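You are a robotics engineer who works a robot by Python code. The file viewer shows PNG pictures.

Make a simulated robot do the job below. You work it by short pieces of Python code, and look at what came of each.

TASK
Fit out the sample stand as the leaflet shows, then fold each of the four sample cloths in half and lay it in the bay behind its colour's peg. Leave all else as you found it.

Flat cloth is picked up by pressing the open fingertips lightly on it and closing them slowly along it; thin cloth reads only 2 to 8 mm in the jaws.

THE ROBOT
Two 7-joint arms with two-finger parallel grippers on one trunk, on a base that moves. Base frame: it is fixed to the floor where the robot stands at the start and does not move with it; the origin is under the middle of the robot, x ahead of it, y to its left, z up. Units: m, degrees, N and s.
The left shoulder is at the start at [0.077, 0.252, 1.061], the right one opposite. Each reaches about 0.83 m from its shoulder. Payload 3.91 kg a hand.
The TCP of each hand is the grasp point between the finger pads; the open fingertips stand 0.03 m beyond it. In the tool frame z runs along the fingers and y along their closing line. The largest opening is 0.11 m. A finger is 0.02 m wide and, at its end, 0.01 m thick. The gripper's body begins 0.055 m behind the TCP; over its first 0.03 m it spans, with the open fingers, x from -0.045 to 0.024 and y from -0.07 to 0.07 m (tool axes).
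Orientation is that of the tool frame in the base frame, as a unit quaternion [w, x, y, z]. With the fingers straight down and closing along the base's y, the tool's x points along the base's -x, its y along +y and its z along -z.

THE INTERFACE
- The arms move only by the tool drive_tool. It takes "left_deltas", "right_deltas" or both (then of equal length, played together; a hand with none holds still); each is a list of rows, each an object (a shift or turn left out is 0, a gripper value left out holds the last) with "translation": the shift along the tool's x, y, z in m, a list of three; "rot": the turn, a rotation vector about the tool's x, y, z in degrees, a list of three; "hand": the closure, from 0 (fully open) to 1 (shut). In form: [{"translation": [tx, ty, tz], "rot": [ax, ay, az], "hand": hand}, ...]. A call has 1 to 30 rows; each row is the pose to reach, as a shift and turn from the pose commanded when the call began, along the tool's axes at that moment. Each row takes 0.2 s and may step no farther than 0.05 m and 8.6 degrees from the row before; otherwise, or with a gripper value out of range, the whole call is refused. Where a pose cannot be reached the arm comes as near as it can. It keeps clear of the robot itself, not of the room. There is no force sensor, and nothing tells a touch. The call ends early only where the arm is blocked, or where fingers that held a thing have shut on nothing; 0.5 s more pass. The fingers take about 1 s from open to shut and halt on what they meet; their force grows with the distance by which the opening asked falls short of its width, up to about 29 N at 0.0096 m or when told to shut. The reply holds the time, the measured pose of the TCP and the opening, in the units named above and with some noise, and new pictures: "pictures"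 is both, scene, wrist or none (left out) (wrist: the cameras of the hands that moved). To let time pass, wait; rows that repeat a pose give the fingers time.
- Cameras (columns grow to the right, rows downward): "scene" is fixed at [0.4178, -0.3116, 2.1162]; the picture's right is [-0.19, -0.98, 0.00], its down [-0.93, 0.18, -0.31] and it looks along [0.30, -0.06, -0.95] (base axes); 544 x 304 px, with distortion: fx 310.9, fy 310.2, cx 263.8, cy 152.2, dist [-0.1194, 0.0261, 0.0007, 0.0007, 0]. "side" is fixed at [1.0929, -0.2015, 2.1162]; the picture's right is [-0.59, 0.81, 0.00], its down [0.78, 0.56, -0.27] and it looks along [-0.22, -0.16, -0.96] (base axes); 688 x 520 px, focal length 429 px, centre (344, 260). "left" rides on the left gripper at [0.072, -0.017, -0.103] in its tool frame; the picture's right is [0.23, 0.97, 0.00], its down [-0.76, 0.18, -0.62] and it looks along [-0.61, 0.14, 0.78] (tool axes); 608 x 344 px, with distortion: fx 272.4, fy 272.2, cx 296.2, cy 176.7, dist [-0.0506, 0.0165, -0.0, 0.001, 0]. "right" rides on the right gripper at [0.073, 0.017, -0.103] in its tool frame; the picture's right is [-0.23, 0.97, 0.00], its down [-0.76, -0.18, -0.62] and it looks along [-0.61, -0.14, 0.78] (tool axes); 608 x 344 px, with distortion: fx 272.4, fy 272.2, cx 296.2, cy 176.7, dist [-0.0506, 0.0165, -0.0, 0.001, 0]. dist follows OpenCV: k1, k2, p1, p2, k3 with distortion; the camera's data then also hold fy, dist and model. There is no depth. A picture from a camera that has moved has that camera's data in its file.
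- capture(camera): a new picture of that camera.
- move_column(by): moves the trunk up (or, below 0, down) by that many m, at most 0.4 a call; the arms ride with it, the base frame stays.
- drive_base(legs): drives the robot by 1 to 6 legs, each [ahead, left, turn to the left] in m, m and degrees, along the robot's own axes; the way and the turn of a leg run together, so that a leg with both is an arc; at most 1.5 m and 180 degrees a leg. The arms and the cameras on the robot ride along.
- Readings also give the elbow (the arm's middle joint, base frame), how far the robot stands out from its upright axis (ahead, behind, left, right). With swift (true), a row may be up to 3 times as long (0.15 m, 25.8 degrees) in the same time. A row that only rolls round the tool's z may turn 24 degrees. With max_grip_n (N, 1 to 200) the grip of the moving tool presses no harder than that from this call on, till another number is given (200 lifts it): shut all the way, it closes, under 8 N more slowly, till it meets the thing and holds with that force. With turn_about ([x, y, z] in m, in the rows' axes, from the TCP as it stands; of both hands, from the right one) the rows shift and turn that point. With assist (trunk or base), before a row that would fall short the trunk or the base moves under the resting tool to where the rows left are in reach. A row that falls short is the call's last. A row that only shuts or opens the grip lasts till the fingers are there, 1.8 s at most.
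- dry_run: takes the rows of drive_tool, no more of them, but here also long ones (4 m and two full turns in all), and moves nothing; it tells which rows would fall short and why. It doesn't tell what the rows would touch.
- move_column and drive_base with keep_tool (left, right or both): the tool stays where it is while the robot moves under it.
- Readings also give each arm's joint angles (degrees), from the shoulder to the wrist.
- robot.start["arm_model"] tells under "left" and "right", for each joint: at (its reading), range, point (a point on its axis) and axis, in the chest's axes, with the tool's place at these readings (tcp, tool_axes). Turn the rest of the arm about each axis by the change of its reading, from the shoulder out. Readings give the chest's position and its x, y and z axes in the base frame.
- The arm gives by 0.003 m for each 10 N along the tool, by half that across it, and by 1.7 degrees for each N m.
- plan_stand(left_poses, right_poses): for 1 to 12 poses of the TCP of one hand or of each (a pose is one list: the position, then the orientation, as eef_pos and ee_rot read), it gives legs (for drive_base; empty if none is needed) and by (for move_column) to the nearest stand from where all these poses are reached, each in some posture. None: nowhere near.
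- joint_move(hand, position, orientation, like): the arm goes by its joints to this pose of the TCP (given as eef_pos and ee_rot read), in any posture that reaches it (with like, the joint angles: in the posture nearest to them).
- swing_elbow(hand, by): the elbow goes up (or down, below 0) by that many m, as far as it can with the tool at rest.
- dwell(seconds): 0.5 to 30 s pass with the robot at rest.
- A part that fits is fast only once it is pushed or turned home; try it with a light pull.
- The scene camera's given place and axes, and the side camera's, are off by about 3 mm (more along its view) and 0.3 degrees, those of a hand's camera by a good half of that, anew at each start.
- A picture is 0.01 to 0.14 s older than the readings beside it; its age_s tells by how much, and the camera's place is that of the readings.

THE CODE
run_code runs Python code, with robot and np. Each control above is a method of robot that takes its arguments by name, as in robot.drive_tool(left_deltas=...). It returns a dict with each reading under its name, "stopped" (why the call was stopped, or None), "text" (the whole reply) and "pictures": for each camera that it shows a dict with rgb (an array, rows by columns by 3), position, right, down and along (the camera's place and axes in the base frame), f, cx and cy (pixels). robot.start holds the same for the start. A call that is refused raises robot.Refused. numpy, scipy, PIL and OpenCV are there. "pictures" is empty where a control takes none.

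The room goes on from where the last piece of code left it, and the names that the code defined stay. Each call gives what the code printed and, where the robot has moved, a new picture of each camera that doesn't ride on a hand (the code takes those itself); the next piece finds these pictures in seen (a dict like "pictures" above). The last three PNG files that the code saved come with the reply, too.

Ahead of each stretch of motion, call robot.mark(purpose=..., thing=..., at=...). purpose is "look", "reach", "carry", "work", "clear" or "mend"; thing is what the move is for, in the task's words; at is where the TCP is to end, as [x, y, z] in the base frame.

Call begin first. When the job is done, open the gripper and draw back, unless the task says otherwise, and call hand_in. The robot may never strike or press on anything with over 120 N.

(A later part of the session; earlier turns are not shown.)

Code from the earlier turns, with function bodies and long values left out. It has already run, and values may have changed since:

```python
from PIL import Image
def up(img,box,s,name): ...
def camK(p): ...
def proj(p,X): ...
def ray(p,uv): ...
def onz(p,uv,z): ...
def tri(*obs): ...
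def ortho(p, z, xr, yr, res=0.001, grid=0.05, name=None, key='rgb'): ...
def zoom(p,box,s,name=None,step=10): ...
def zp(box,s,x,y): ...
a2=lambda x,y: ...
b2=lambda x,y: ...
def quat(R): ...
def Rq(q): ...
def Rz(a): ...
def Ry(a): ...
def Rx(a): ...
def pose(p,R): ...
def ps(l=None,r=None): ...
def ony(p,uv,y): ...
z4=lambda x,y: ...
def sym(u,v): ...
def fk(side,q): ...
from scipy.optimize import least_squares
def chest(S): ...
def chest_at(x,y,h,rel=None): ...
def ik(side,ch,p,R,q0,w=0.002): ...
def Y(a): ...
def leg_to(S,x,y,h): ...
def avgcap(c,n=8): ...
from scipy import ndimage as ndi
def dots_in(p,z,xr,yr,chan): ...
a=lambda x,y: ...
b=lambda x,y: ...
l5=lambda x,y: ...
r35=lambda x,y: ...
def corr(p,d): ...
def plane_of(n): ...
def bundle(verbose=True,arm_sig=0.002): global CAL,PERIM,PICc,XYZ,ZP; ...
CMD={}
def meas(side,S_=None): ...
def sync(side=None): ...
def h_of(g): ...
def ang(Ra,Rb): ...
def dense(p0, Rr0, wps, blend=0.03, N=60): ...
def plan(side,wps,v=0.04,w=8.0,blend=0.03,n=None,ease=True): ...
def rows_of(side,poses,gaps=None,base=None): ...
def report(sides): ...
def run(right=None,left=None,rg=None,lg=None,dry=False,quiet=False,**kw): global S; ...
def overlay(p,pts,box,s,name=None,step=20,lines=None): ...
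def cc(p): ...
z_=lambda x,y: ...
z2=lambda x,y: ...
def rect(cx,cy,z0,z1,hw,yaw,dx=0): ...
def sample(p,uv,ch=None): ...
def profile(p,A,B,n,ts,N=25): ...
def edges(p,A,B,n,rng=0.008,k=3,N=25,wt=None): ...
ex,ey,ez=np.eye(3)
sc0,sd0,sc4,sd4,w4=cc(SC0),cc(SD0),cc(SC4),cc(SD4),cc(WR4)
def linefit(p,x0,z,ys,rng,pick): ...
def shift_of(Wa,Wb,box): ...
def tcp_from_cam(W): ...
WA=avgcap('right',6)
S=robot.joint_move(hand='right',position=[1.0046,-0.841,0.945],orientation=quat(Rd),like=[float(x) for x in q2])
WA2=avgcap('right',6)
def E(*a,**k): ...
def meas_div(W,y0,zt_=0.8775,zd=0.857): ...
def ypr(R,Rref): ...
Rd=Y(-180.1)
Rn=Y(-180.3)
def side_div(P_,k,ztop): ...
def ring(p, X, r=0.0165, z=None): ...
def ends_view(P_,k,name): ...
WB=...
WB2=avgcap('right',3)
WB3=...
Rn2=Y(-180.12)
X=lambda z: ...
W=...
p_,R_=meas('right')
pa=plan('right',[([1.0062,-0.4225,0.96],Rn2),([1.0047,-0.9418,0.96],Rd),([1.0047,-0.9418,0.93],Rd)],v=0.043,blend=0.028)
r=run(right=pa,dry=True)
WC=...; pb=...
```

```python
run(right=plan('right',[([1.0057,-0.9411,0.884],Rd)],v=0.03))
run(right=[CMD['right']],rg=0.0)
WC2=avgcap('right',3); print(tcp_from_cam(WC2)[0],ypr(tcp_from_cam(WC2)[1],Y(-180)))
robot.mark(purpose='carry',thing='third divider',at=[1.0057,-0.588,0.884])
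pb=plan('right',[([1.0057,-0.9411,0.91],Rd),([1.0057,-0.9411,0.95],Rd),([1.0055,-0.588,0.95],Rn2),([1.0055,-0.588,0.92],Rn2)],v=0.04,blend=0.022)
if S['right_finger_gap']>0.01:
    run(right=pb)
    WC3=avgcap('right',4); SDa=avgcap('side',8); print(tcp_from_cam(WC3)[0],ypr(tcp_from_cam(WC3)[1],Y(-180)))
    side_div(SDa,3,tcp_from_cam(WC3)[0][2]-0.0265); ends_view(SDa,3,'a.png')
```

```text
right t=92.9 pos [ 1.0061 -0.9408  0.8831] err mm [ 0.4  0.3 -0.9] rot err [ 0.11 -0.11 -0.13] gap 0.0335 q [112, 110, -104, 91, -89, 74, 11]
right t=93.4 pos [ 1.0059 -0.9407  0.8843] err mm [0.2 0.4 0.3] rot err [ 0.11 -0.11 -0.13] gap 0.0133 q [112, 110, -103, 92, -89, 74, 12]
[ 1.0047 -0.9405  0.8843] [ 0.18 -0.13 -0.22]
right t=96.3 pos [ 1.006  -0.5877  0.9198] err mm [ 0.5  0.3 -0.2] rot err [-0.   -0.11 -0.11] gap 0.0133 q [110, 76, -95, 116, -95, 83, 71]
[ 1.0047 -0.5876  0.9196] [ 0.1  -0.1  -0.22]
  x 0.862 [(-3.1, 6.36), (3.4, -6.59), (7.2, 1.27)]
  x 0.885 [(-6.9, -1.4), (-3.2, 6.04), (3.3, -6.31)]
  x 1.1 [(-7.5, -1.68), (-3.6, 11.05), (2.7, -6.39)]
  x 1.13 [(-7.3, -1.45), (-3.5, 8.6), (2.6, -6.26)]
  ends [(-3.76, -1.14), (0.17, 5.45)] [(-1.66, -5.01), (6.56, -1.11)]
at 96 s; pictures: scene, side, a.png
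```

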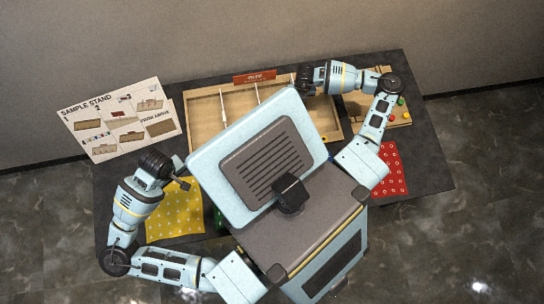

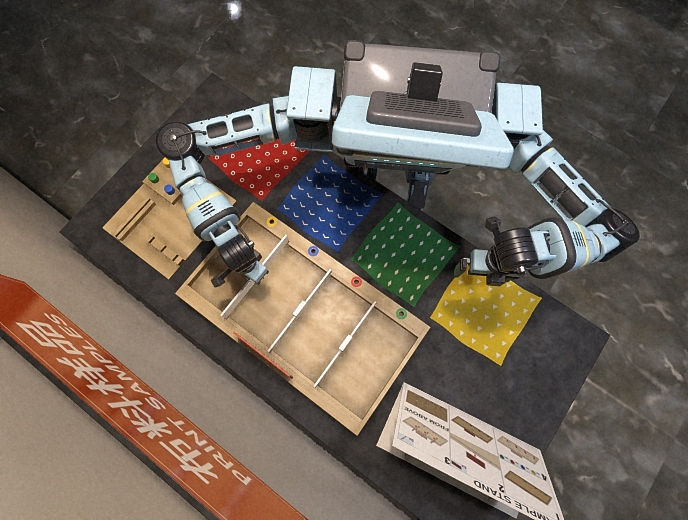

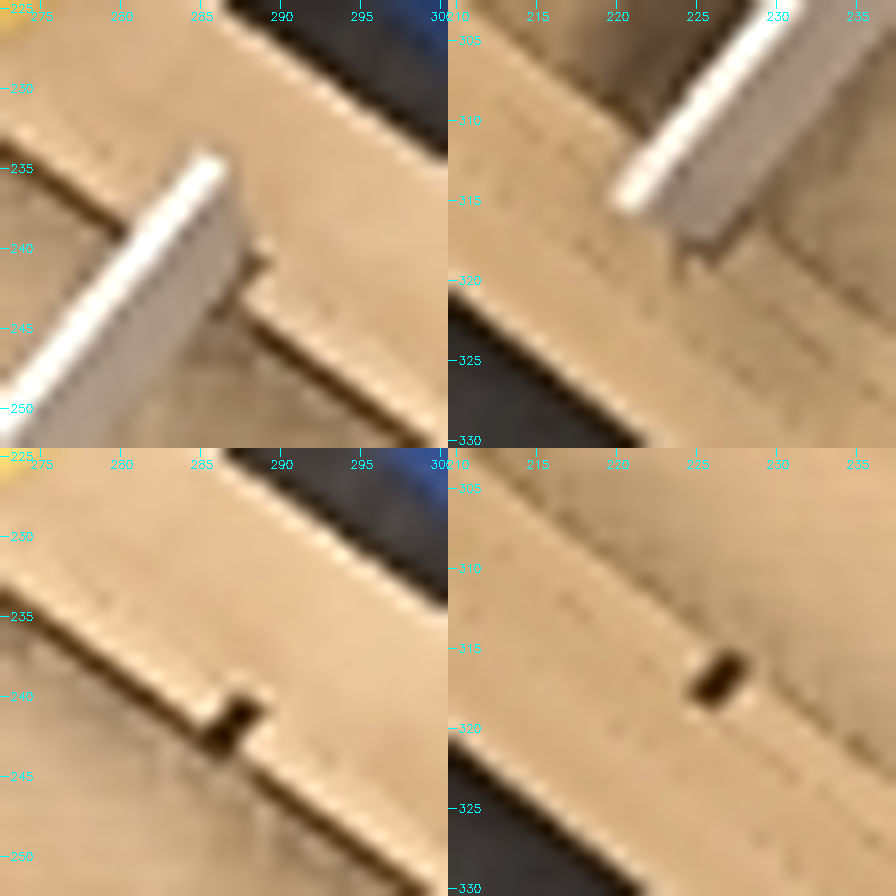

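```python
robot.mark(purpose='work',thing='third divider',at=[1.0061,-0.5877,0.884])
Rn3=Y(-180.0); X=lambda z:(np.array([1.0061,-0.5877,z]),Rn3)
run(right=[X(z) for z in (0.918,0.913,0.908)])
W=avgcap('right',2); print(tcp_from_cam(W)[0],ypr(tcp_from_cam(W)[1],Y(-180)),shift_of(WC3,W,(262,95,298,125)))
if meas('right')[0][2]<0.909:
    run(right=[X(z) for z in (0.901,0.894,0.887,0.880,0.874,0.872)])
    W=avgcap('right',2); print(tcp_from_cam(W)[0],ypr(tcp_from_cam(W)[1],Y(-180)),shift_of(WC3,W,(262,95,298,125)))
    zs=meas('right')[0][2]
    if zs<0.886:
        robot.mark(purpose='clear',thing='third divider',at=[1.0061,-0.5877,0.95])
        run(right=[X(0.877),X(0.882)]); run(right=[X(0.882)],rg=0.036)
```

```text
right t=97.1 pos [ 1.0063 -0.587   0.9074] err mm [ 0.2  0.7 -0.6] rot err [ 0.    0.   -0.11] gap 0.0133 q [109, 76, -95, 116, -96, 81, 71]
[ 1.0051 -0.5868  0.9072] [ 0.03 -0.03 -0.2 ] [0.02 0.22]
right t=98.5 pos [ 1.0063 -0.5868  0.8839] err mm [ 0.2  0.9 11.9] rot err [ 0.    0.   -0.11] gap 0.0133 q [106, 75, -96, 114, -98, 78, 71]
[ 1.0051 -0.5867  0.8838] [ 0.03 -0.04 -0.17] [0.26 0.67]
right t=99.3 pos [ 1.0063 -0.5868  0.8839] err mm [0.2 0.9 1.9] rot err [-0.11 -0.   -0.11] gap 0.0133 q [106, 75, -96, 114, -98, 78, 71]
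right t=99.8 pos [ 1.0063 -0.5868  0.8818] err mm [ 0.2  0.9 -0.2] rot err [-0.11 -0.   -0.11] gap 0.0364 q [105, 75, -96, 114, -98, 78, 71]
at 100 s; pictures: scene, side
```

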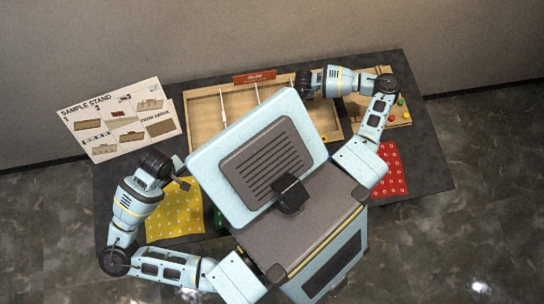

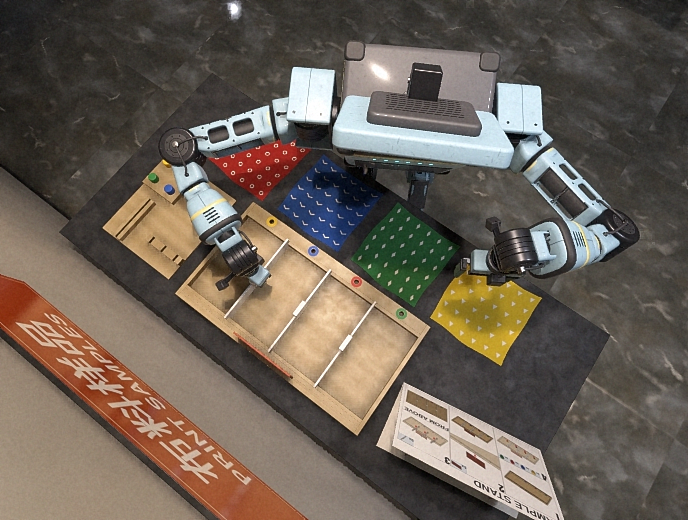

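```python
def circ(X,r,n=40): return [np.array(X)+r*np.array([np.cos(a),np.sin(a),0]) for a in np.linspace(0,2*np.pi,n)]
ims=[]
for W,box in ((WC,(350,85,510,190)),(WB,(410,75,570,180))):
    L=[]
    for k in 'BG':
        X_=XYZ['peg'+k].copy(); X_[2]=0.849
        L+=[(circ(X_,0.013),(255,0,255)),(circ(X_-[0,0,0.018],0.013),(0,255,255)),(circ(X_-[0,0,0.023],0.006),(255,255,0))]
    ims.append(overlay(cc(W),{},box,8,None,20,lines=L))
Image.fromarray(np.vstack(ims)).save('a.png')
for W in (WA,WA2,WB,WC):
    w=cc(W); print('block',E(w,[0.975,-1.0,0.826],[0.975,-1.07,0.826],ex,0.012,k=2), 'blue',ring(w,[0.9436,-1.0055,0.849],0.013))
ch=chest_at(0.375,-0.461,30.3); q=np.array(S['right_joint angles'])
for n,p in (('pY',[0.8745,-1.0745,0.862]),('hY',[0.836,-0.67,0.87]),('hYup',[0.836,-0.67,0.93]),('pB',[0.9436,-1.0055,0.862]),('hB',[0.836,-0.504,0.87]),('pG',[0.9436,-1.075,0.862]),('hR',[0.837,-0.338,0.87]),('hG',[0.838,-0.173,0.87])):
    q,e,er,pts_=ik('right',ch,p,Rd,q); print(n,q.round(),round(e,4),pts_[3].round(2))
```

```text
block [(-4.05, -11.97), (8.1, 4.86)] blue (array([ 0.9407, -1.0097,  0.849 ]), np.float64(0.0132), 24)
block [(-1.5, -11.52), (11.25, 4.84)] blue (array([ 0.9427, -1.0086,  0.849 ]), np.float64(0.0133), 23)
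block [(-1.35, -10.19), (11.85, 6.9)] blue (array([ 0.9428, -1.0075,  0.849 ]), np.float64(0.0132), 24)
block [(-1.2, -9.68), (7.05, -1.99)] blue (array([ 0.9432, -1.0066,  0.849 ]), np.float64(0.0133), 24)
pY [ 106.  116. -108.   75.  -79.   66.  -14.] 0.0 [ 0.61 -0.98  1.17]
hY [ 109.   95. -107.  135. -106.   74.   72.] 0.0 [ 0.72 -0.94  1.15]
hYup [114.  98. -99. 138. -97.  84.  70.] 0.0 [ 0.7  -0.95  1.16]
pB [ 117.  108. -112.   76.  -86.   72.   -1.] 0.0 [ 0.65 -0.97  1.15]
hB [ 115.   62. -111.  128. -103.   74.   99.] 0.0 [ 0.85 -0.8   1.15]
pG [ 123.  105. -118.   58.  -82.   73.  -17.] 0.0 [ 0.67 -0.96  1.14]
hR [ 126.   27. -123.  106.  -86.   60.  106.] 0.0 [ 0.88 -0.6   1.21]
hG [ 117.    1. -115.   68.  -77.   68.   94.] 0.0 [ 0.83 -0.46  1.17]
at 100 s; pictures: a.png
```

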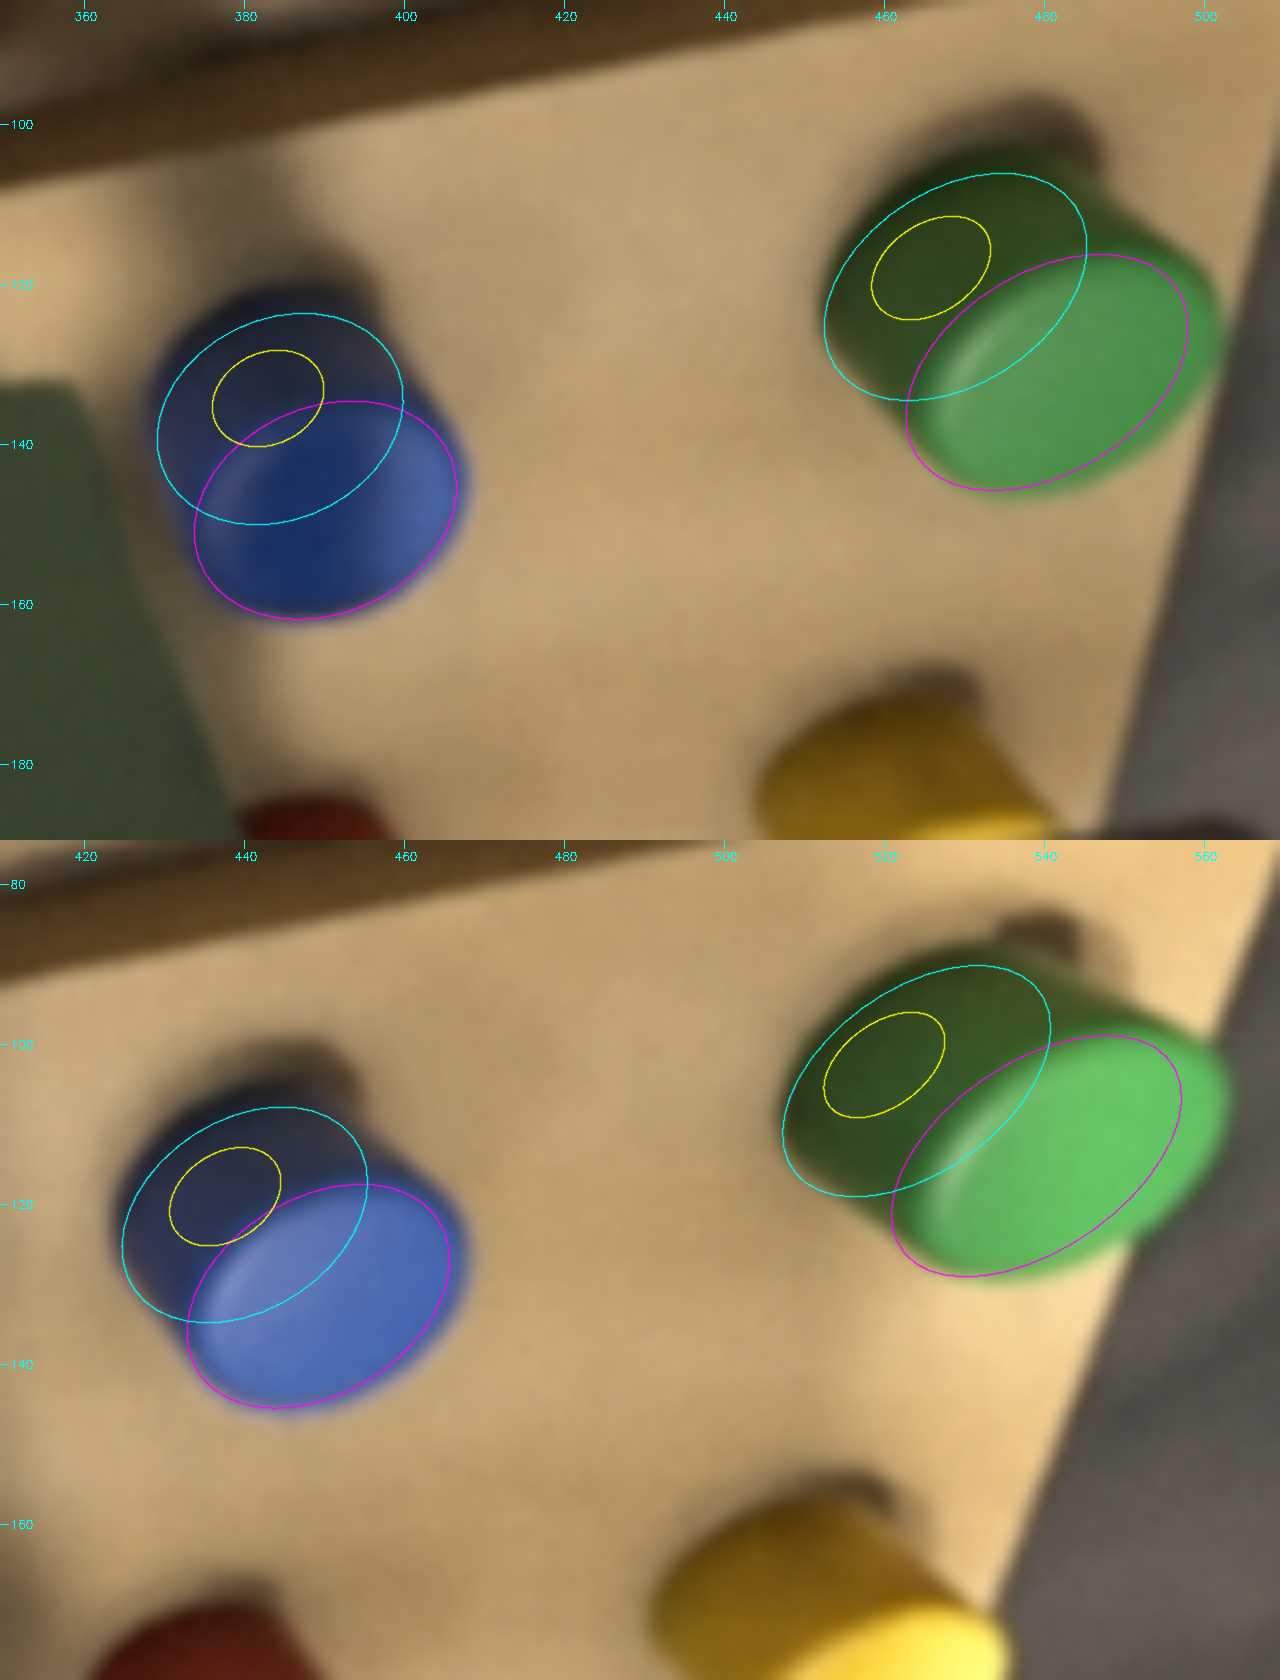

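```python
robot.mark(purpose='reach',thing='yellow peg',at=[0.8745,-1.0745,0.864])
pa=plan('right',[([1.0061,-0.5877,0.96],Rn3),([0.9445,-1.0745,0.96],Rd),([0.9445,-1.0745,0.925],Rd)],v=0.043,blend=0.028)
r=run(right=pa,dry=True)
if 'every row' in r['text']:
    run(right=pa,rg=0.046)
    WP0=avgcap('right',3)
    x0,y0,h0=S['robot x, y, heading']
    S=robot.drive_base(legs=[leg_to(S,x0-0.07,y0,h0)]); print(S['text'])
    sync(); CMD['right']=(CMD['right'][0]+[0,0,0.0005],CMD['right'][1])
    WP=avgcap('right',5); print(tcp_from_cam(WP)[0],ypr(tcp_from_cam(WP)[1],Y(-180)))
    zoom(WP,(140,0,460,230),4,'a.png',20)
    print(ring(cc(WP),[0.8745,-1.0745,0.852],0.0135))
```

```text
15 rows: every row is in reach
right t=103.5 pos [ 0.945  -1.0746  0.9248] err mm [ 0.5 -0.1 -0.2] rot err [ 0.23 -0.   -0.01] gap 0.0463 q [116, 120, -99, 77, -89, 83, -12]
clock: 104.8
left_eef_pos: [0.6303, -0.0711, 1.1285]
left_ee_rot: [0.003, -0.265, 0.964, -0.001]
left_finger_gap: 0.11
left_joint angles: [116.1, 44.7, -63.6, 115.9, 104.1, -113.9, 74.9]
left_elbow: [0.4121, 0.102, 1.1859]
right_eef_pos: [0.8752, -1.0748, 0.9259]
right_ee_rot: [-0.001, 1.0, -0.002, 0.002]
right_finger_gap: 0.0463
right_joint angles: [116.1, 120.1, -99.0, 77.4, -89.3, 82.6, -12.3]
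right_elbow: [0.585, -0.98, 1.1542]
trunk travel left (down, up): [-0.425, 0.089]
robot x, y, heading: [0.3788, -0.4522, 30.2]
stands out: [0.46, 0.28, 0.54, 0.86]
chest position: [0.4103, -0.4389, 1.1719]
chest axes: [[0.789, 0.4601, -0.4073], [-0.504, 0.8637, -0.0008], [0.3514, 0.2059, 0.9133]]
[ 0.874  -1.0744  0.9256] [ 0.13 -0.21 -0.21]
(array([ 0.8763, -1.0749,  0.852 ]), np.float64(0.0137), 24)
at 105 s; pictures: scene, side, a.png
```

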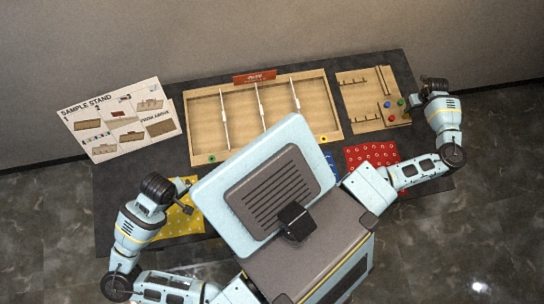

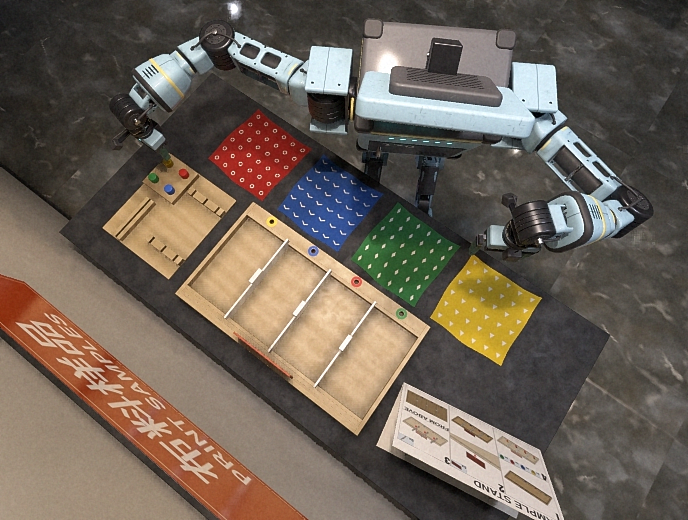

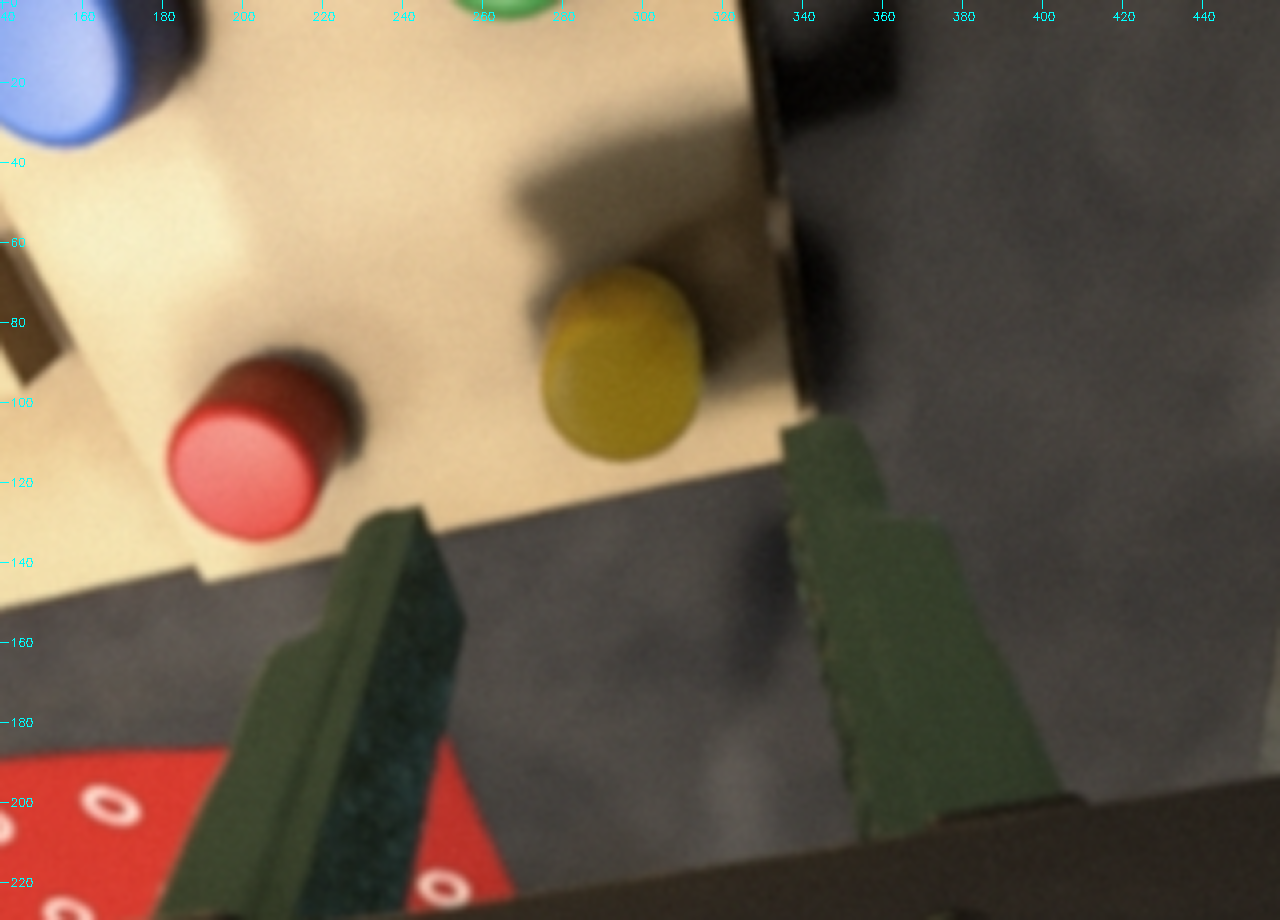

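```python
def silh(W,Xc,r,z0,z1,Wc=None):
    # fit a vertical cylinder (x,y) to colour silhouette; returns residual offsets
    pass
for z in (0.848,0.852,0.856):
    print(z,'R',ring(cc(WP0),[0.8745,-1.005,z],0.0135),ring(cc(WP),[0.876,-1.005,z],0.0135))
    print(z,'Y',ring(cc(WP0),[0.8745,-1.0745,z],0.0135),ring(cc(WP),[0.876,-1.0745,z],0.0135))
ims=[]
for W,box in ((WP0,(170,20,350,200)),(WP,(160,20,340,200))):
    L=[]
    for X_ in ([0.8757,-1.0749,0.852],[0.876,-1.005,0.852],[0.9457,-1.0753,0.852]):
        X_=np.array(X_); L+=[(circ(X_,0.014),(255,0,255)),(circ(X_-[0,0,0.022],0.014),(0,255,255))]
    ims.append(overlay(cc(W),{},box,4.5,None,20,lines=L))
Image.fromarray(np.hstack(ims)).save('a.png')
```

```text
0.848 R (array([ 0.8755, -1.0058,  0.848 ]), np.float64(0.0128), 18) (array([ 0.8747, -1.003 ,  0.848 ]), np.float64(0.0138), 24)
0.848 Y (array([ 0.8722, -1.0746,  0.848 ]), np.float64(0.0139), 22) (array([ 0.8748, -1.0745,  0.848 ]), np.float64(0.014), 24)
0.852 R (array([ 0.8742, -1.0059,  0.852 ]), np.float64(0.0134), 19) (array([ 0.8762, -1.0049,  0.852 ]), np.float64(0.0135), 24)
0.852 Y (array([ 0.8754, -1.075 ,  0.852 ]), np.float64(0.0136), 23) (array([ 0.8764, -1.0749,  0.852 ]), np.float64(0.0137), 24)
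0.856 R (array([ 0.8756, -1.0063,  0.856 ]), np.float64(0.012), 19) (array([ 0.8771, -1.006 ,  0.856 ]), np.float64(0.0123), 24)
0.856 Y (array([ 0.8785, -1.0754,  0.856 ]), np.float64(0.0133), 22) (array([ 0.8779, -1.0753,  0.856 ]), np.float64(0.0134), 23)
at 105 s; pictures: a.png
```

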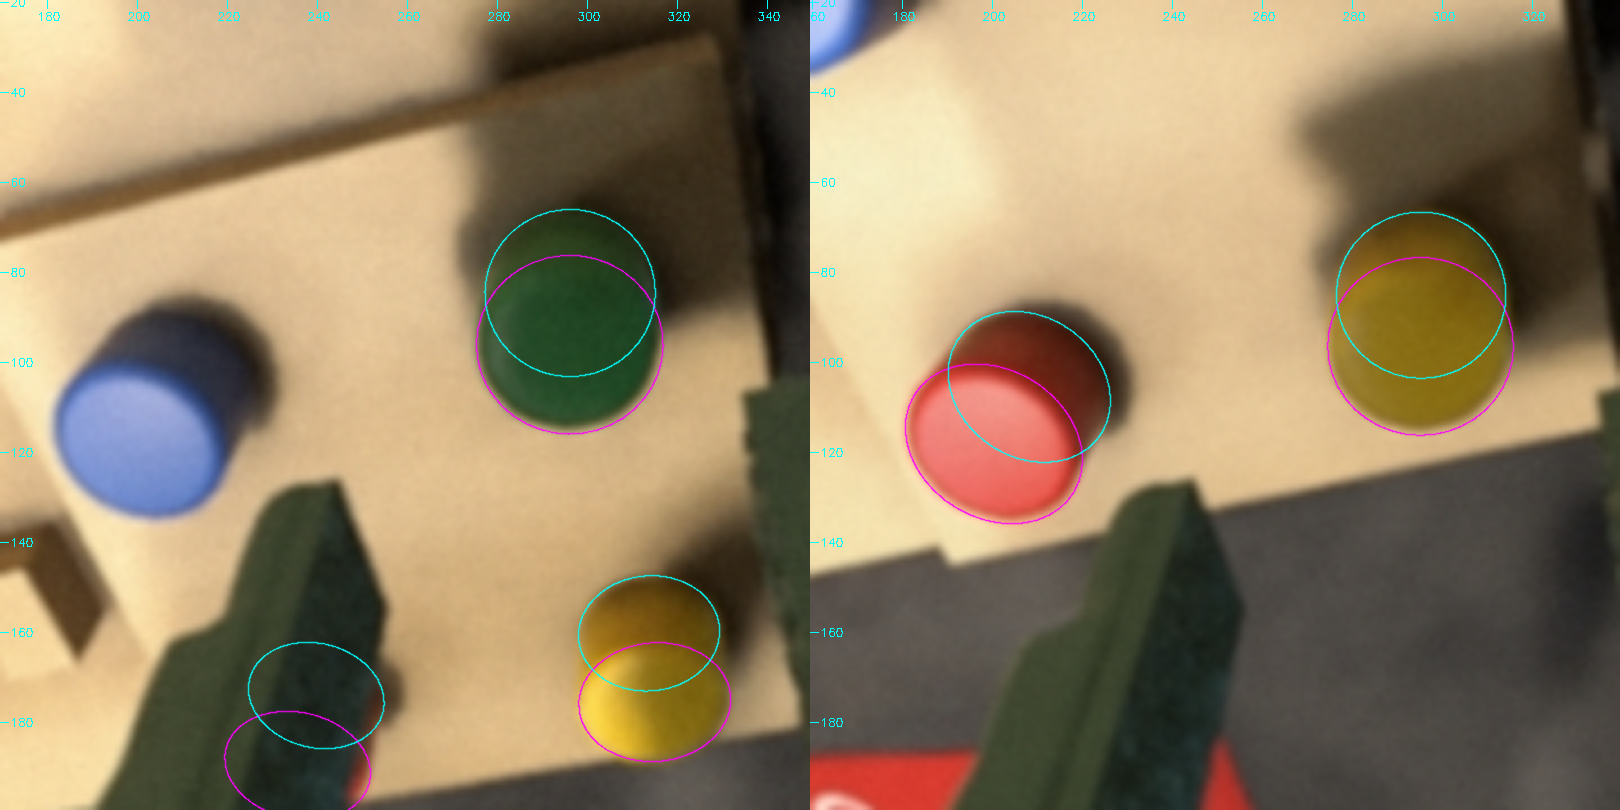

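```python
run(right=plan('right',[([0.8776,-1.0761,0.864],Rd)],v=0.03))
Wg0=avgcap('right',3)
run(right=[CMD['right']],rg=0.0)
Wg=avgcap('right',3); print(tcp_from_cam(Wg)[0],ypr(tcp_from_cam(Wg)[1],Y(-180)))
robot.mark(purpose='carry',thing='yellow peg',at=[0.837,-0.670,0.872])
pb=plan('right',[([0.8776,-1.0761,0.89],Rd),([0.8776,-1.0761,0.94],Rd),([0.837,-0.6705,0.94],Rd),([0.837,-0.6705,0.92],Rd)],v=0.04,blend=0.022)
r=run(right=pb,dry=True)
if S['right_finger_gap']>0.02 and 'every row' in r['text']:
    run(right=pb)
    Wh=avgcap('right',6); print(tcp_from_cam(Wh)[0],ypr(tcp_from_cam(Wh)[1],Y(-180)))
    Image.fromarray(np.hstack([zoom(W,(230,40,360,220),4.2,None,20) for W in (Wg0,Wg,Wh)])).save('a.png')
```

```text
right t=106.1 pos [ 0.8784 -1.076   0.8632] err mm [ 0.8  0.1 -0.8] rot err [ 0.11 -0.11 -0.01] gap 0.0463 q [122, 118, -112, 74, -89, 74, -14]
right t=106.8 pos [ 0.8783 -1.0759  0.8631] err mm [ 0.7  0.2 -0.9] rot err [ 0.   -0.   -0.01] gap 0.0259 q [122, 118, -112, 74, -89, 74, -14]
[ 0.8771 -1.0758  0.863 ] [ 0.1  -0.   -0.14]
14 rows: every row is in reach
right t=110.0 pos [ 0.837  -0.67    0.9185] err mm [ 0.   0.5 -1.5] rot err [-0.11  0.23 -0.01] gap 0.0259 q [109, 98, -97, 138, -98, 81, 70]
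[ 0.8358 -0.6698  0.9184] [ 0.    0.15 -0.18]
at 110 s; pictures: scene, side, a.png
```

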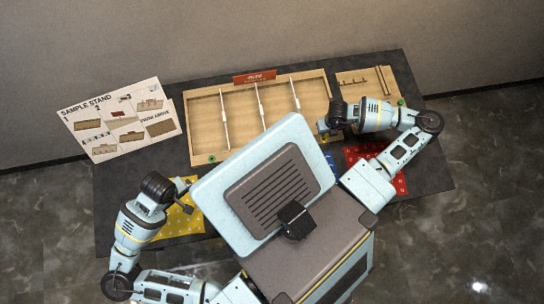

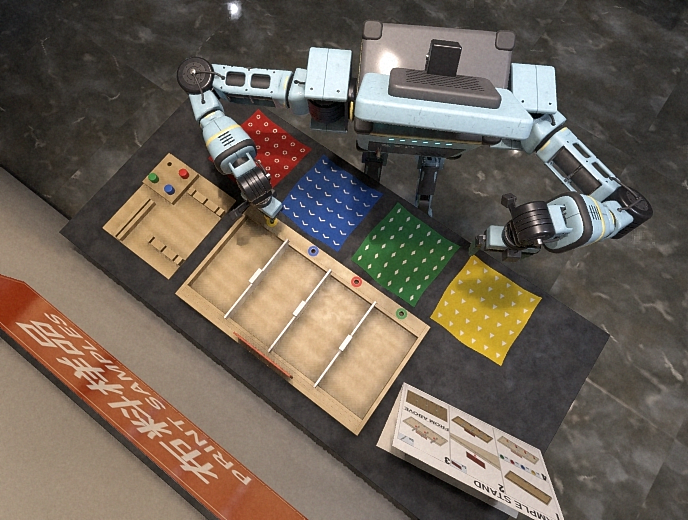

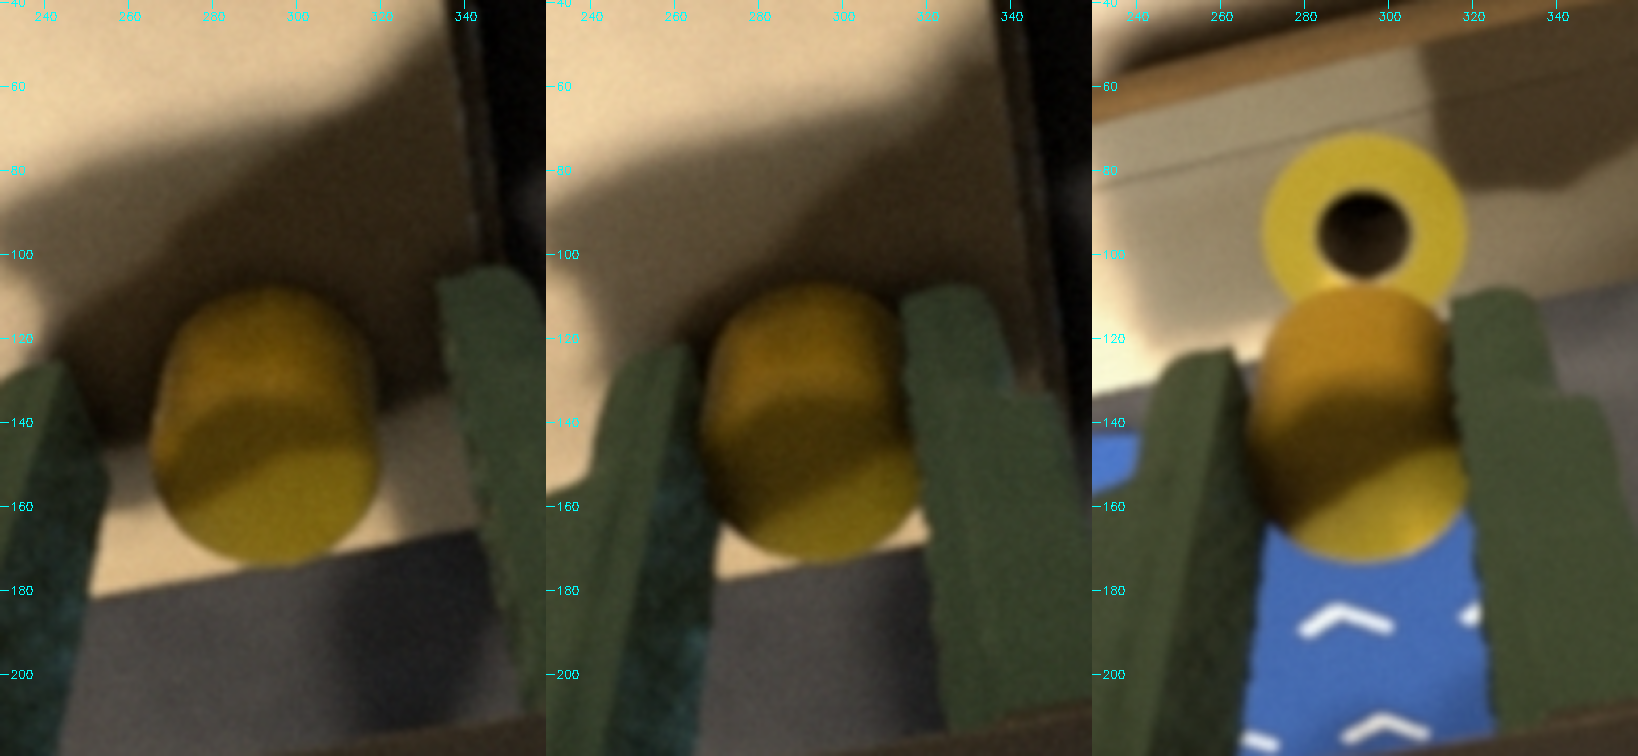

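```python
def ring2(p,X,r,a0=0,a1=360,n=36,rng=0.003,fixr=False):
    X=np.array(X,float)
    for it in range(3):
        A=[];b=[]
        for a_ in np.radians(np.linspace(a0,a1,n,endpoint=(a1-a0)<360)):
            nn=np.array([np.cos(a_),np.sin(a_),0]); t=np.array([-nn[1],nn[0],0]); ts=np.linspace(-rng,rng,121)
            pr=profile(p,X+r*nn-0.0006*t,X+r*nn+0.0006*t,nn,ts,5); m=ndi.gaussian_filter1d(np.linalg.norm(np.gradient(pr,axis=0),axis=1),3); i=m.argmax()
            if 2<i<118: A.append([nn[0],nn[1],0 if fixr else 1]); b.append(ts[i])
        A=np.array(A);b=np.array(b); s=least_squares(lambda x:A@x-b,np.zeros(3),loss='cauchy',f_scale=0.0002).x; X[:2]+=s[:2]; r+=s[2]
    return X,round(float(r),5),round(float(np.std(A@s-b))*1000,2)
def peg_off(W,ztop_rel=-0.0108):
    w=cc(W); t,R_=tcp_from_cam(W)
    top=ring2(w,[t[0]-0.0007,t[1]+0.0009,t[2]+ztop_rel],0.0137,130,230,14,fixr=True)
    bot=ring2(w,[t[0]-0.0007,t[1]+0.0009,t[2]+ztop_rel-0.022],0.0137,-55,45,14,fixr=True)
    print('peg top',(top[0]-t).round(4),top[2],'bottom',(bot[0]-t).round(4),bot[2])
    return (top[0]+bot[0])/2-t
def hole_off(W,k):
    w=cc(W); t,R_=tcp_from_cam(W)
    o=ring2(w,XYZ['hole'+k],0.0167,-125,115,30); i_=ring2(w,o[0],0.0075,0,360,30,rng=0.002)
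    print('ring',o,'hole',i_,'tcp',t); return o[0]-t
po=peg_off(Wh); peg_off(Wg); ho=hole_off(Wh,'Y'); print('move',((ho-po)*1000).round(2))
print(ring2(cc(WP),[0.8764,-1.0749,0.8522],0.0137,110,250,14,fixr=True),ring2(cc(WP),[0.8764,-1.0749,0.8302],0.0137,-60,60,14,fixr=True))
print(ring2(sd0,XYZ['holeY'],0.0167),ring2(PICc['WL0'],XYZ['holeG'],0.0167),ring2(PICc['WL0'],XYZ['holeG'],0.0072,rng=0.002))
```

```text
peg top [-0.0013  0.0006 -0.0108] 0.19 bottom [-0.001   0.0007 -0.0328] 0.8
peg top [-0.0017  0.0002 -0.0108] 0.91 bottom [-0.0008  0.0008 -0.0328] 0.16
ring (array([ 0.8351, -0.6695,  0.8371]), 0.01713, 0.12) hole (array([ 0.8352, -0.6694,  0.8371]), 0.00758, 0.09) tcp [ 0.8358 -0.6698  0.9184]
move [  0.49  -0.37 -59.48]
(array([ 0.8764, -1.0748,  0.8522]), 0.0137, 0.06) (array([ 0.8763, -1.075 ,  0.8302]), 0.0137, 1.04)
(array([ 0.8354, -0.6692,  0.8371]), 0.01731, 0.67) (array([ 0.8383, -0.1726,  0.837 ]), 0.01687, 0.7) (array([ 0.8382, -0.1726,  0.837 ]), 0.00746, 0.25)
at 110 s; pictures: none, as the robot has not moved
```

```python
robot.mark(purpose='work',thing='yellow peg',at=[0.8378,-0.6709,0.870])
X=lambda z:(np.array([0.8378,-0.6709,z]),Rd)
run(right=[X(z) for z in (0.912,0.902,0.894,0.888,0.883)])
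W=avgcap('right',4); print(tcp_from_cam(W)[0],ypr(tcp_from_cam(W)[1],Y(-180))); peg_off(W)
print(ring2(cc(W),XYZ['holeY'],0.0171,-70,60,20,fixr=True))
zoom(W,(230,60,360,200),6,'a.png',20);
```

```text
right t=111.4 pos [ 0.8377 -0.6703  0.8824] err mm [-0.1  0.6 -0.6] rot err [ 0.    0.11 -0.01] gap 0.0259 q [104, 96, -100, 136, -104, 75, 71]
[ 0.8367 -0.67    0.8825] [ 0.07  0.06 -0.13]
peg top [-0.0011  0.001  -0.0108] 0.13 bottom [-0.0007  0.0007 -0.0328] 0.08
(array([ 0.8352, -0.6693,  0.8371]), 0.0171, 1.21)
at 111 s; pictures: scene, side, a.png
```

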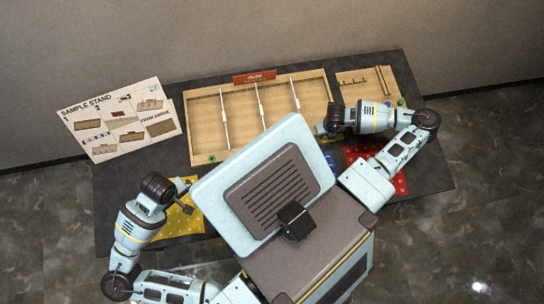

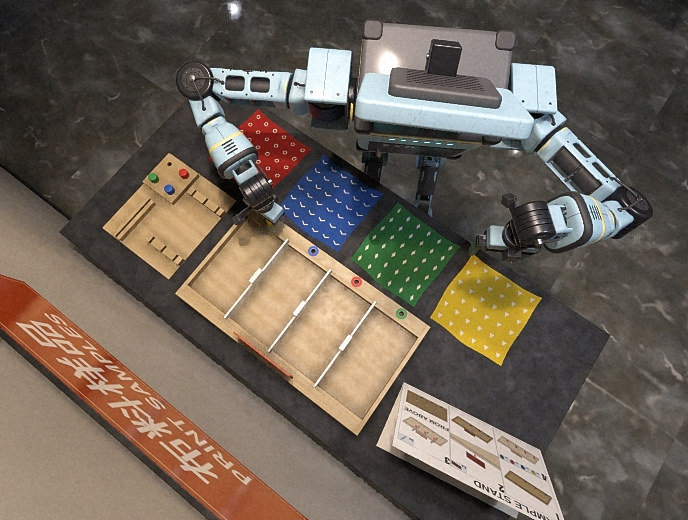

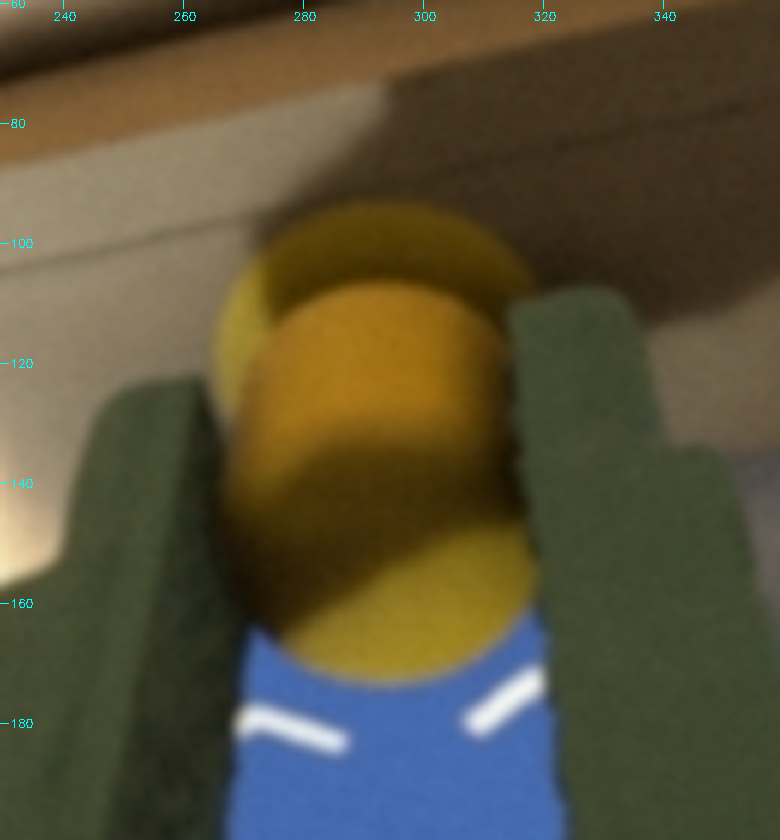

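```python
X=lambda z:(np.array([0.8374,-0.6709,z]),Rd)
for zs in ((0.877,0.872,0.869),(0.864,0.859,0.856)):
    run(right=[X(z) for z in zs])
    W=avgcap('right',4); print(tcp_from_cam(W)[0],ypr(tcp_from_cam(W)[1],Y(-180))); peg_off(W)
Wy=W; zoom(W,(230,60,360,200),6,'a.png',20);
```

```text
right t=112.2 pos [ 0.8379 -0.6705  0.8704] err mm [0.5 0.4 1.4] rot err [0.11 0.11 0.1 ] gap 0.0261 q [103, 96, -101, 135, -106, 73, 72]
[ 0.8366 -0.6702  0.8703] [ 0.16  0.02 -0.1 ]
peg top [-0.0012  0.001  -0.0108] 0.46 bottom [-0.0019  0.002  -0.0328] 1.06
right t=113.2 pos [ 0.8378 -0.6702  0.8661] err mm [ 0.4  0.7 10.1] rot err [-0.   -0.23  0.1 ] gap 0.0265 q [102, 95, -102, 134, -106, 72, 72]
[ 0.8366 -0.67    0.866 ] [ 0.02 -0.24 -0.11]
peg top [-0.0045  0.0016 -0.0108] 0.09 bottom [-0.0023 -0.003  -0.0328] 1.1
at 113 s; pictures: scene, side, a.png
```

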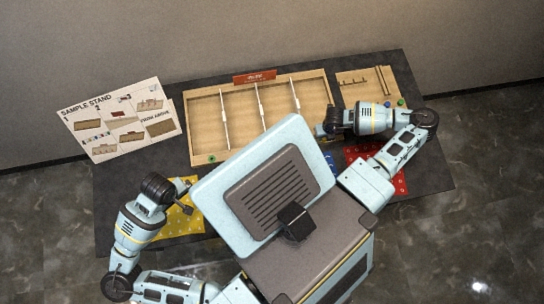

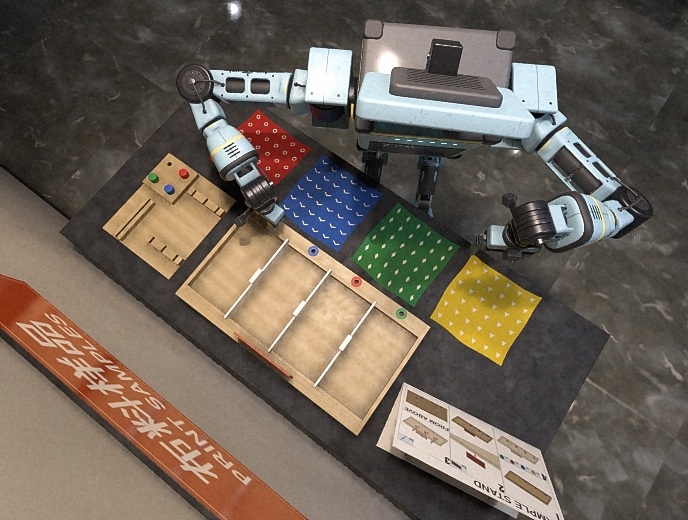

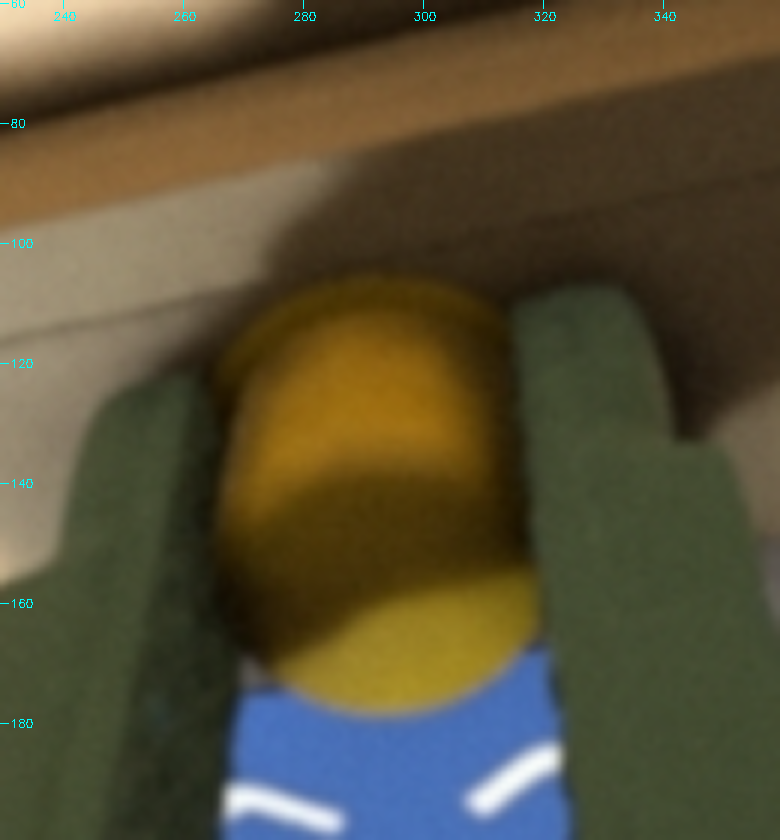

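```python
run(right=[X(z) for z in (0.861,0.866,0.8686,0.8686)])
W=avgcap('right',4); print(tcp_from_cam(W)[0],ypr(tcp_from_cam(W)[1],Y(-180))); peg_off(W,-0.0064)
print(shift_of(Wy,W,(275,135,312,185)), shift_of(Wy,W,(200,70,270,110)))
Image.fromarray(np.hstack([zoom(Wy,(230,60,360,200),5,None,20),zoom(W,(230,60,360,200),5,None,20)])).save('a.png')
```

```text
right t=114.1 pos [ 0.838  -0.6703  0.8661] err mm [ 0.6  0.6 -2.5] rot err [ 0.11  0.11 -0.01] gap 0.0263 q [102, 95, -101, 135, -106, 72, 72]
[ 0.8369 -0.6701  0.8661] [ 0.12  0.11 -0.15]
peg top [-0.0012  0.001  -0.0064] 0.12 bottom [-0.0017  0.0015 -0.0284] 1.07
[ 0.02 -0.08] [-0.64 -0.13]
at 114 s; pictures: scene, side, a.png
```

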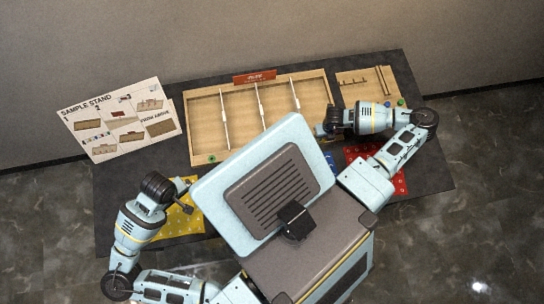

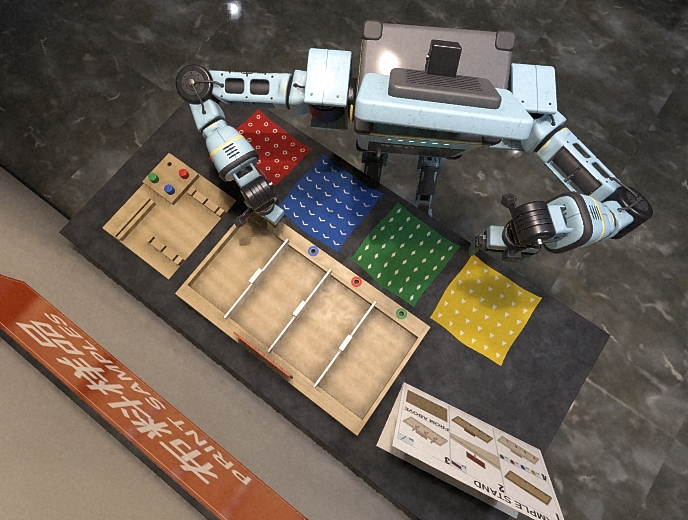

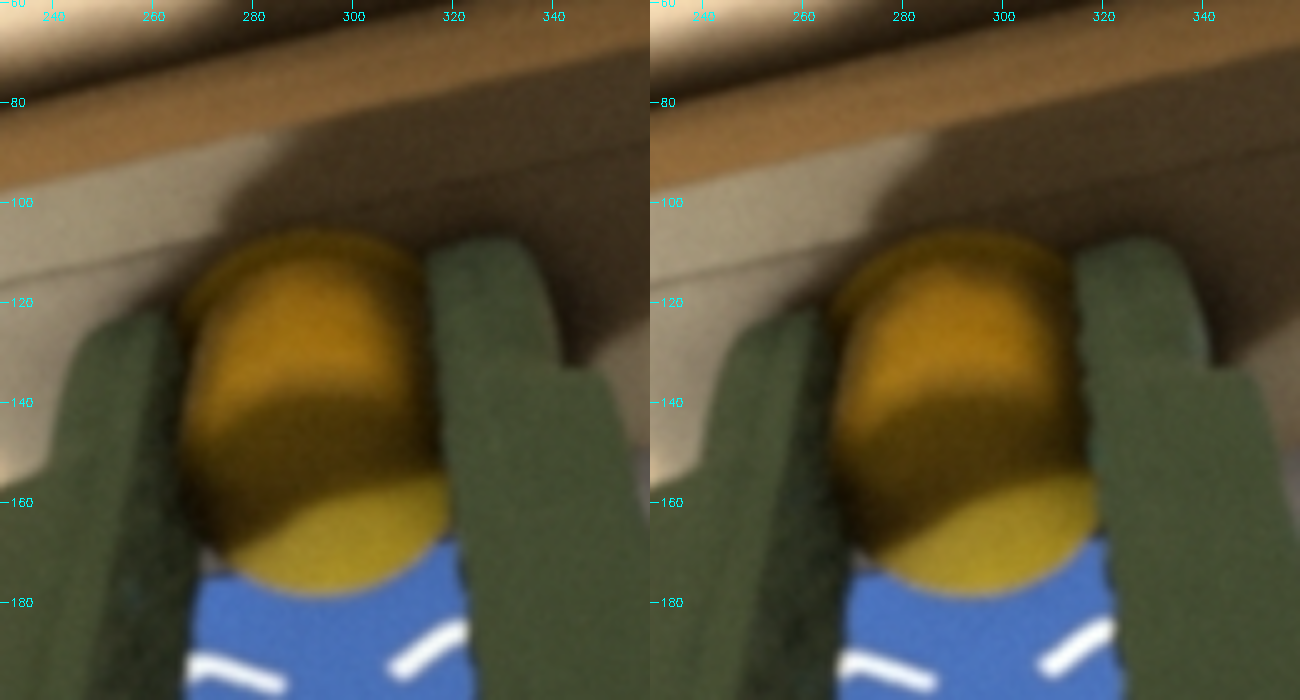

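```python
PEG={'Y':[0.8764,-1.0749],'R':[0.8762,-1.005],'B':[0.9457,-1.0053],'G':[0.9457,-1.0753]}
NAME={'Y':'yellow','R':'red','B':'blue','G':'green'}
def to_peg(k,prev):
    global WP
    p0=CMD['right'][0]
    robot.mark(purpose='clear',thing=NAME[prev]+' peg',at=[p0[0],p0[1],0.93])
    run(right=[CMD['right']],rg=0.046)
    g=np.array([PEG[k][0]+0.0012,PEG[k][1]-0.0012])
    robot.mark(purpose='reach',thing=NAME[k]+' peg',at=[g[0],g[1],0.864])
    pa=plan('right',[([p0[0],p0[1],0.935],Rd),([g[0],g[1],0.935],Rd),([g[0],g[1],0.905],Rd)],v=0.044,blend=0.028)
    r=run(right=pa,dry=True)
    if 'every row' not in r['text']: return
    run(right=pa)
    WP=avgcap('right',5); t=tcp_from_cam(WP)[0]
    c=ring2(cc(WP),PEG[k]+[0.8522],0.0137,110,250,16,fixr=True); print('tcp',t,'peg',c,ring2(cc(WP),PEG[k]+[0.8522],0.0137))
    d=c[0]-(t+[-0.001,0.0009,0]); print('shift',(d*1000).round(1)); return d
def grab_and_hover(k,d):
    global Wh
    g=CMD['right'][0]+[d[0],d[1],0]
    run(right=plan('right',[([g[0],g[1],0.8648],Rd)],v=0.025))
    run(right=[CMD['right']],rg=0.0)
    Wg=avgcap('right',3); zg=tcp_from_cam(Wg)[0][2]
    h=XYZ['hole'+k][:2]+[0.0014,-0.001]
    robot.mark(purpose='carry',thing=NAME[k]+' peg',at=[h[0],h[1],0.87])
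    pb=plan('right',[([g[0],g[1],0.89],Rd),([g[0],g[1],0.945],Rd),([h[0],h[1],0.945],Rd),([h[0],h[1],0.92],Rd)],v=0.043,blend=0.022)
    r=run(right=pb,dry=True)
    if S['right_finger_gap']<0.02 or 'every row' not in r['text']: return
    run(right=pb)
    Wh=avgcap('right',6); print(ypr(tcp_from_cam(Wh)[1],Y(-180)))
    po=peg_off(Wh,0.8522-zg); ho=hole_off(Wh,k); print('move',((ho-po)*1000).round(2))
    zoom(Wh,(230,50,360,200),6,'a.png',20); return ho-po,zg
d=to_peg('B','Y')
if d is not None and np.abs(d[:2]).max()<0.003: mv,zg=grab_and_hover('B',d)
```

```text
right t=114.7 pos [ 0.8378 -0.6715  0.8674] err mm [ 0.4 -0.6 -1.2] rot err [ 0.11  0.11 -0.01] gap 0.0463 q [102, 96, -101, 135, -106, 73, 72]
11 rows: every row is in reach
right t=117.4 pos [ 0.9476 -1.0068  0.9031] err mm [ 0.7 -0.3 -1.9] rot err [ 0.    0.23 -0.01] gap 0.0463 q [116, 109, -104, 77, -88, 78, -2]
tcp [ 0.9465 -1.0066  0.9031] peg (array([ 0.9466, -1.0052,  0.8522]), 0.0137, 0.1) (array([ 0.9464, -1.0052,  0.8522]), 0.01347, 1.11)
shift [  1.2   0.5 -50.9]
right t=118.3 pos [ 0.9488 -1.0062  0.8632] err mm [ 0.7 -0.2 -1.6] rot err [-0.11  0.23 -0.01] gap 0.0463 q [115, 106, -111, 75, -85, 71, -2]
right t=119.0 pos [ 0.9488 -1.0062  0.8632] err mm [ 0.7 -0.2 -1.6] rot err [-0.11  0.23 -0.01] gap 0.0259 q [115, 106, -111, 75, -85, 71, -2]
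16 rows: every row is in reach
right t=122.7 pos [ 0.8382 -0.505   0.9186] err mm [ 0.3  0.1 -1.4] rot err [ 0.11  0.11 -0.01] gap 0.0259 q [112, 64, -99, 131, -97, 82, 97]
[ 0.11  0.02 -0.18]
peg top [-0.0015  0.0006 -0.0107] 0.27 bottom [-0.0013  0.0006 -0.0327] 0.64
ring (array([ 0.8357, -0.5043,  0.8372]), 0.01685, 0.06) hole (array([ 0.836 , -0.5042,  0.8372]), 0.00732, 0.09) tcp [ 0.8371 -0.5049  0.9184]
move [  0.02   0.05 -59.5 ]
at 123 s; pictures: scene, side, a.png
```

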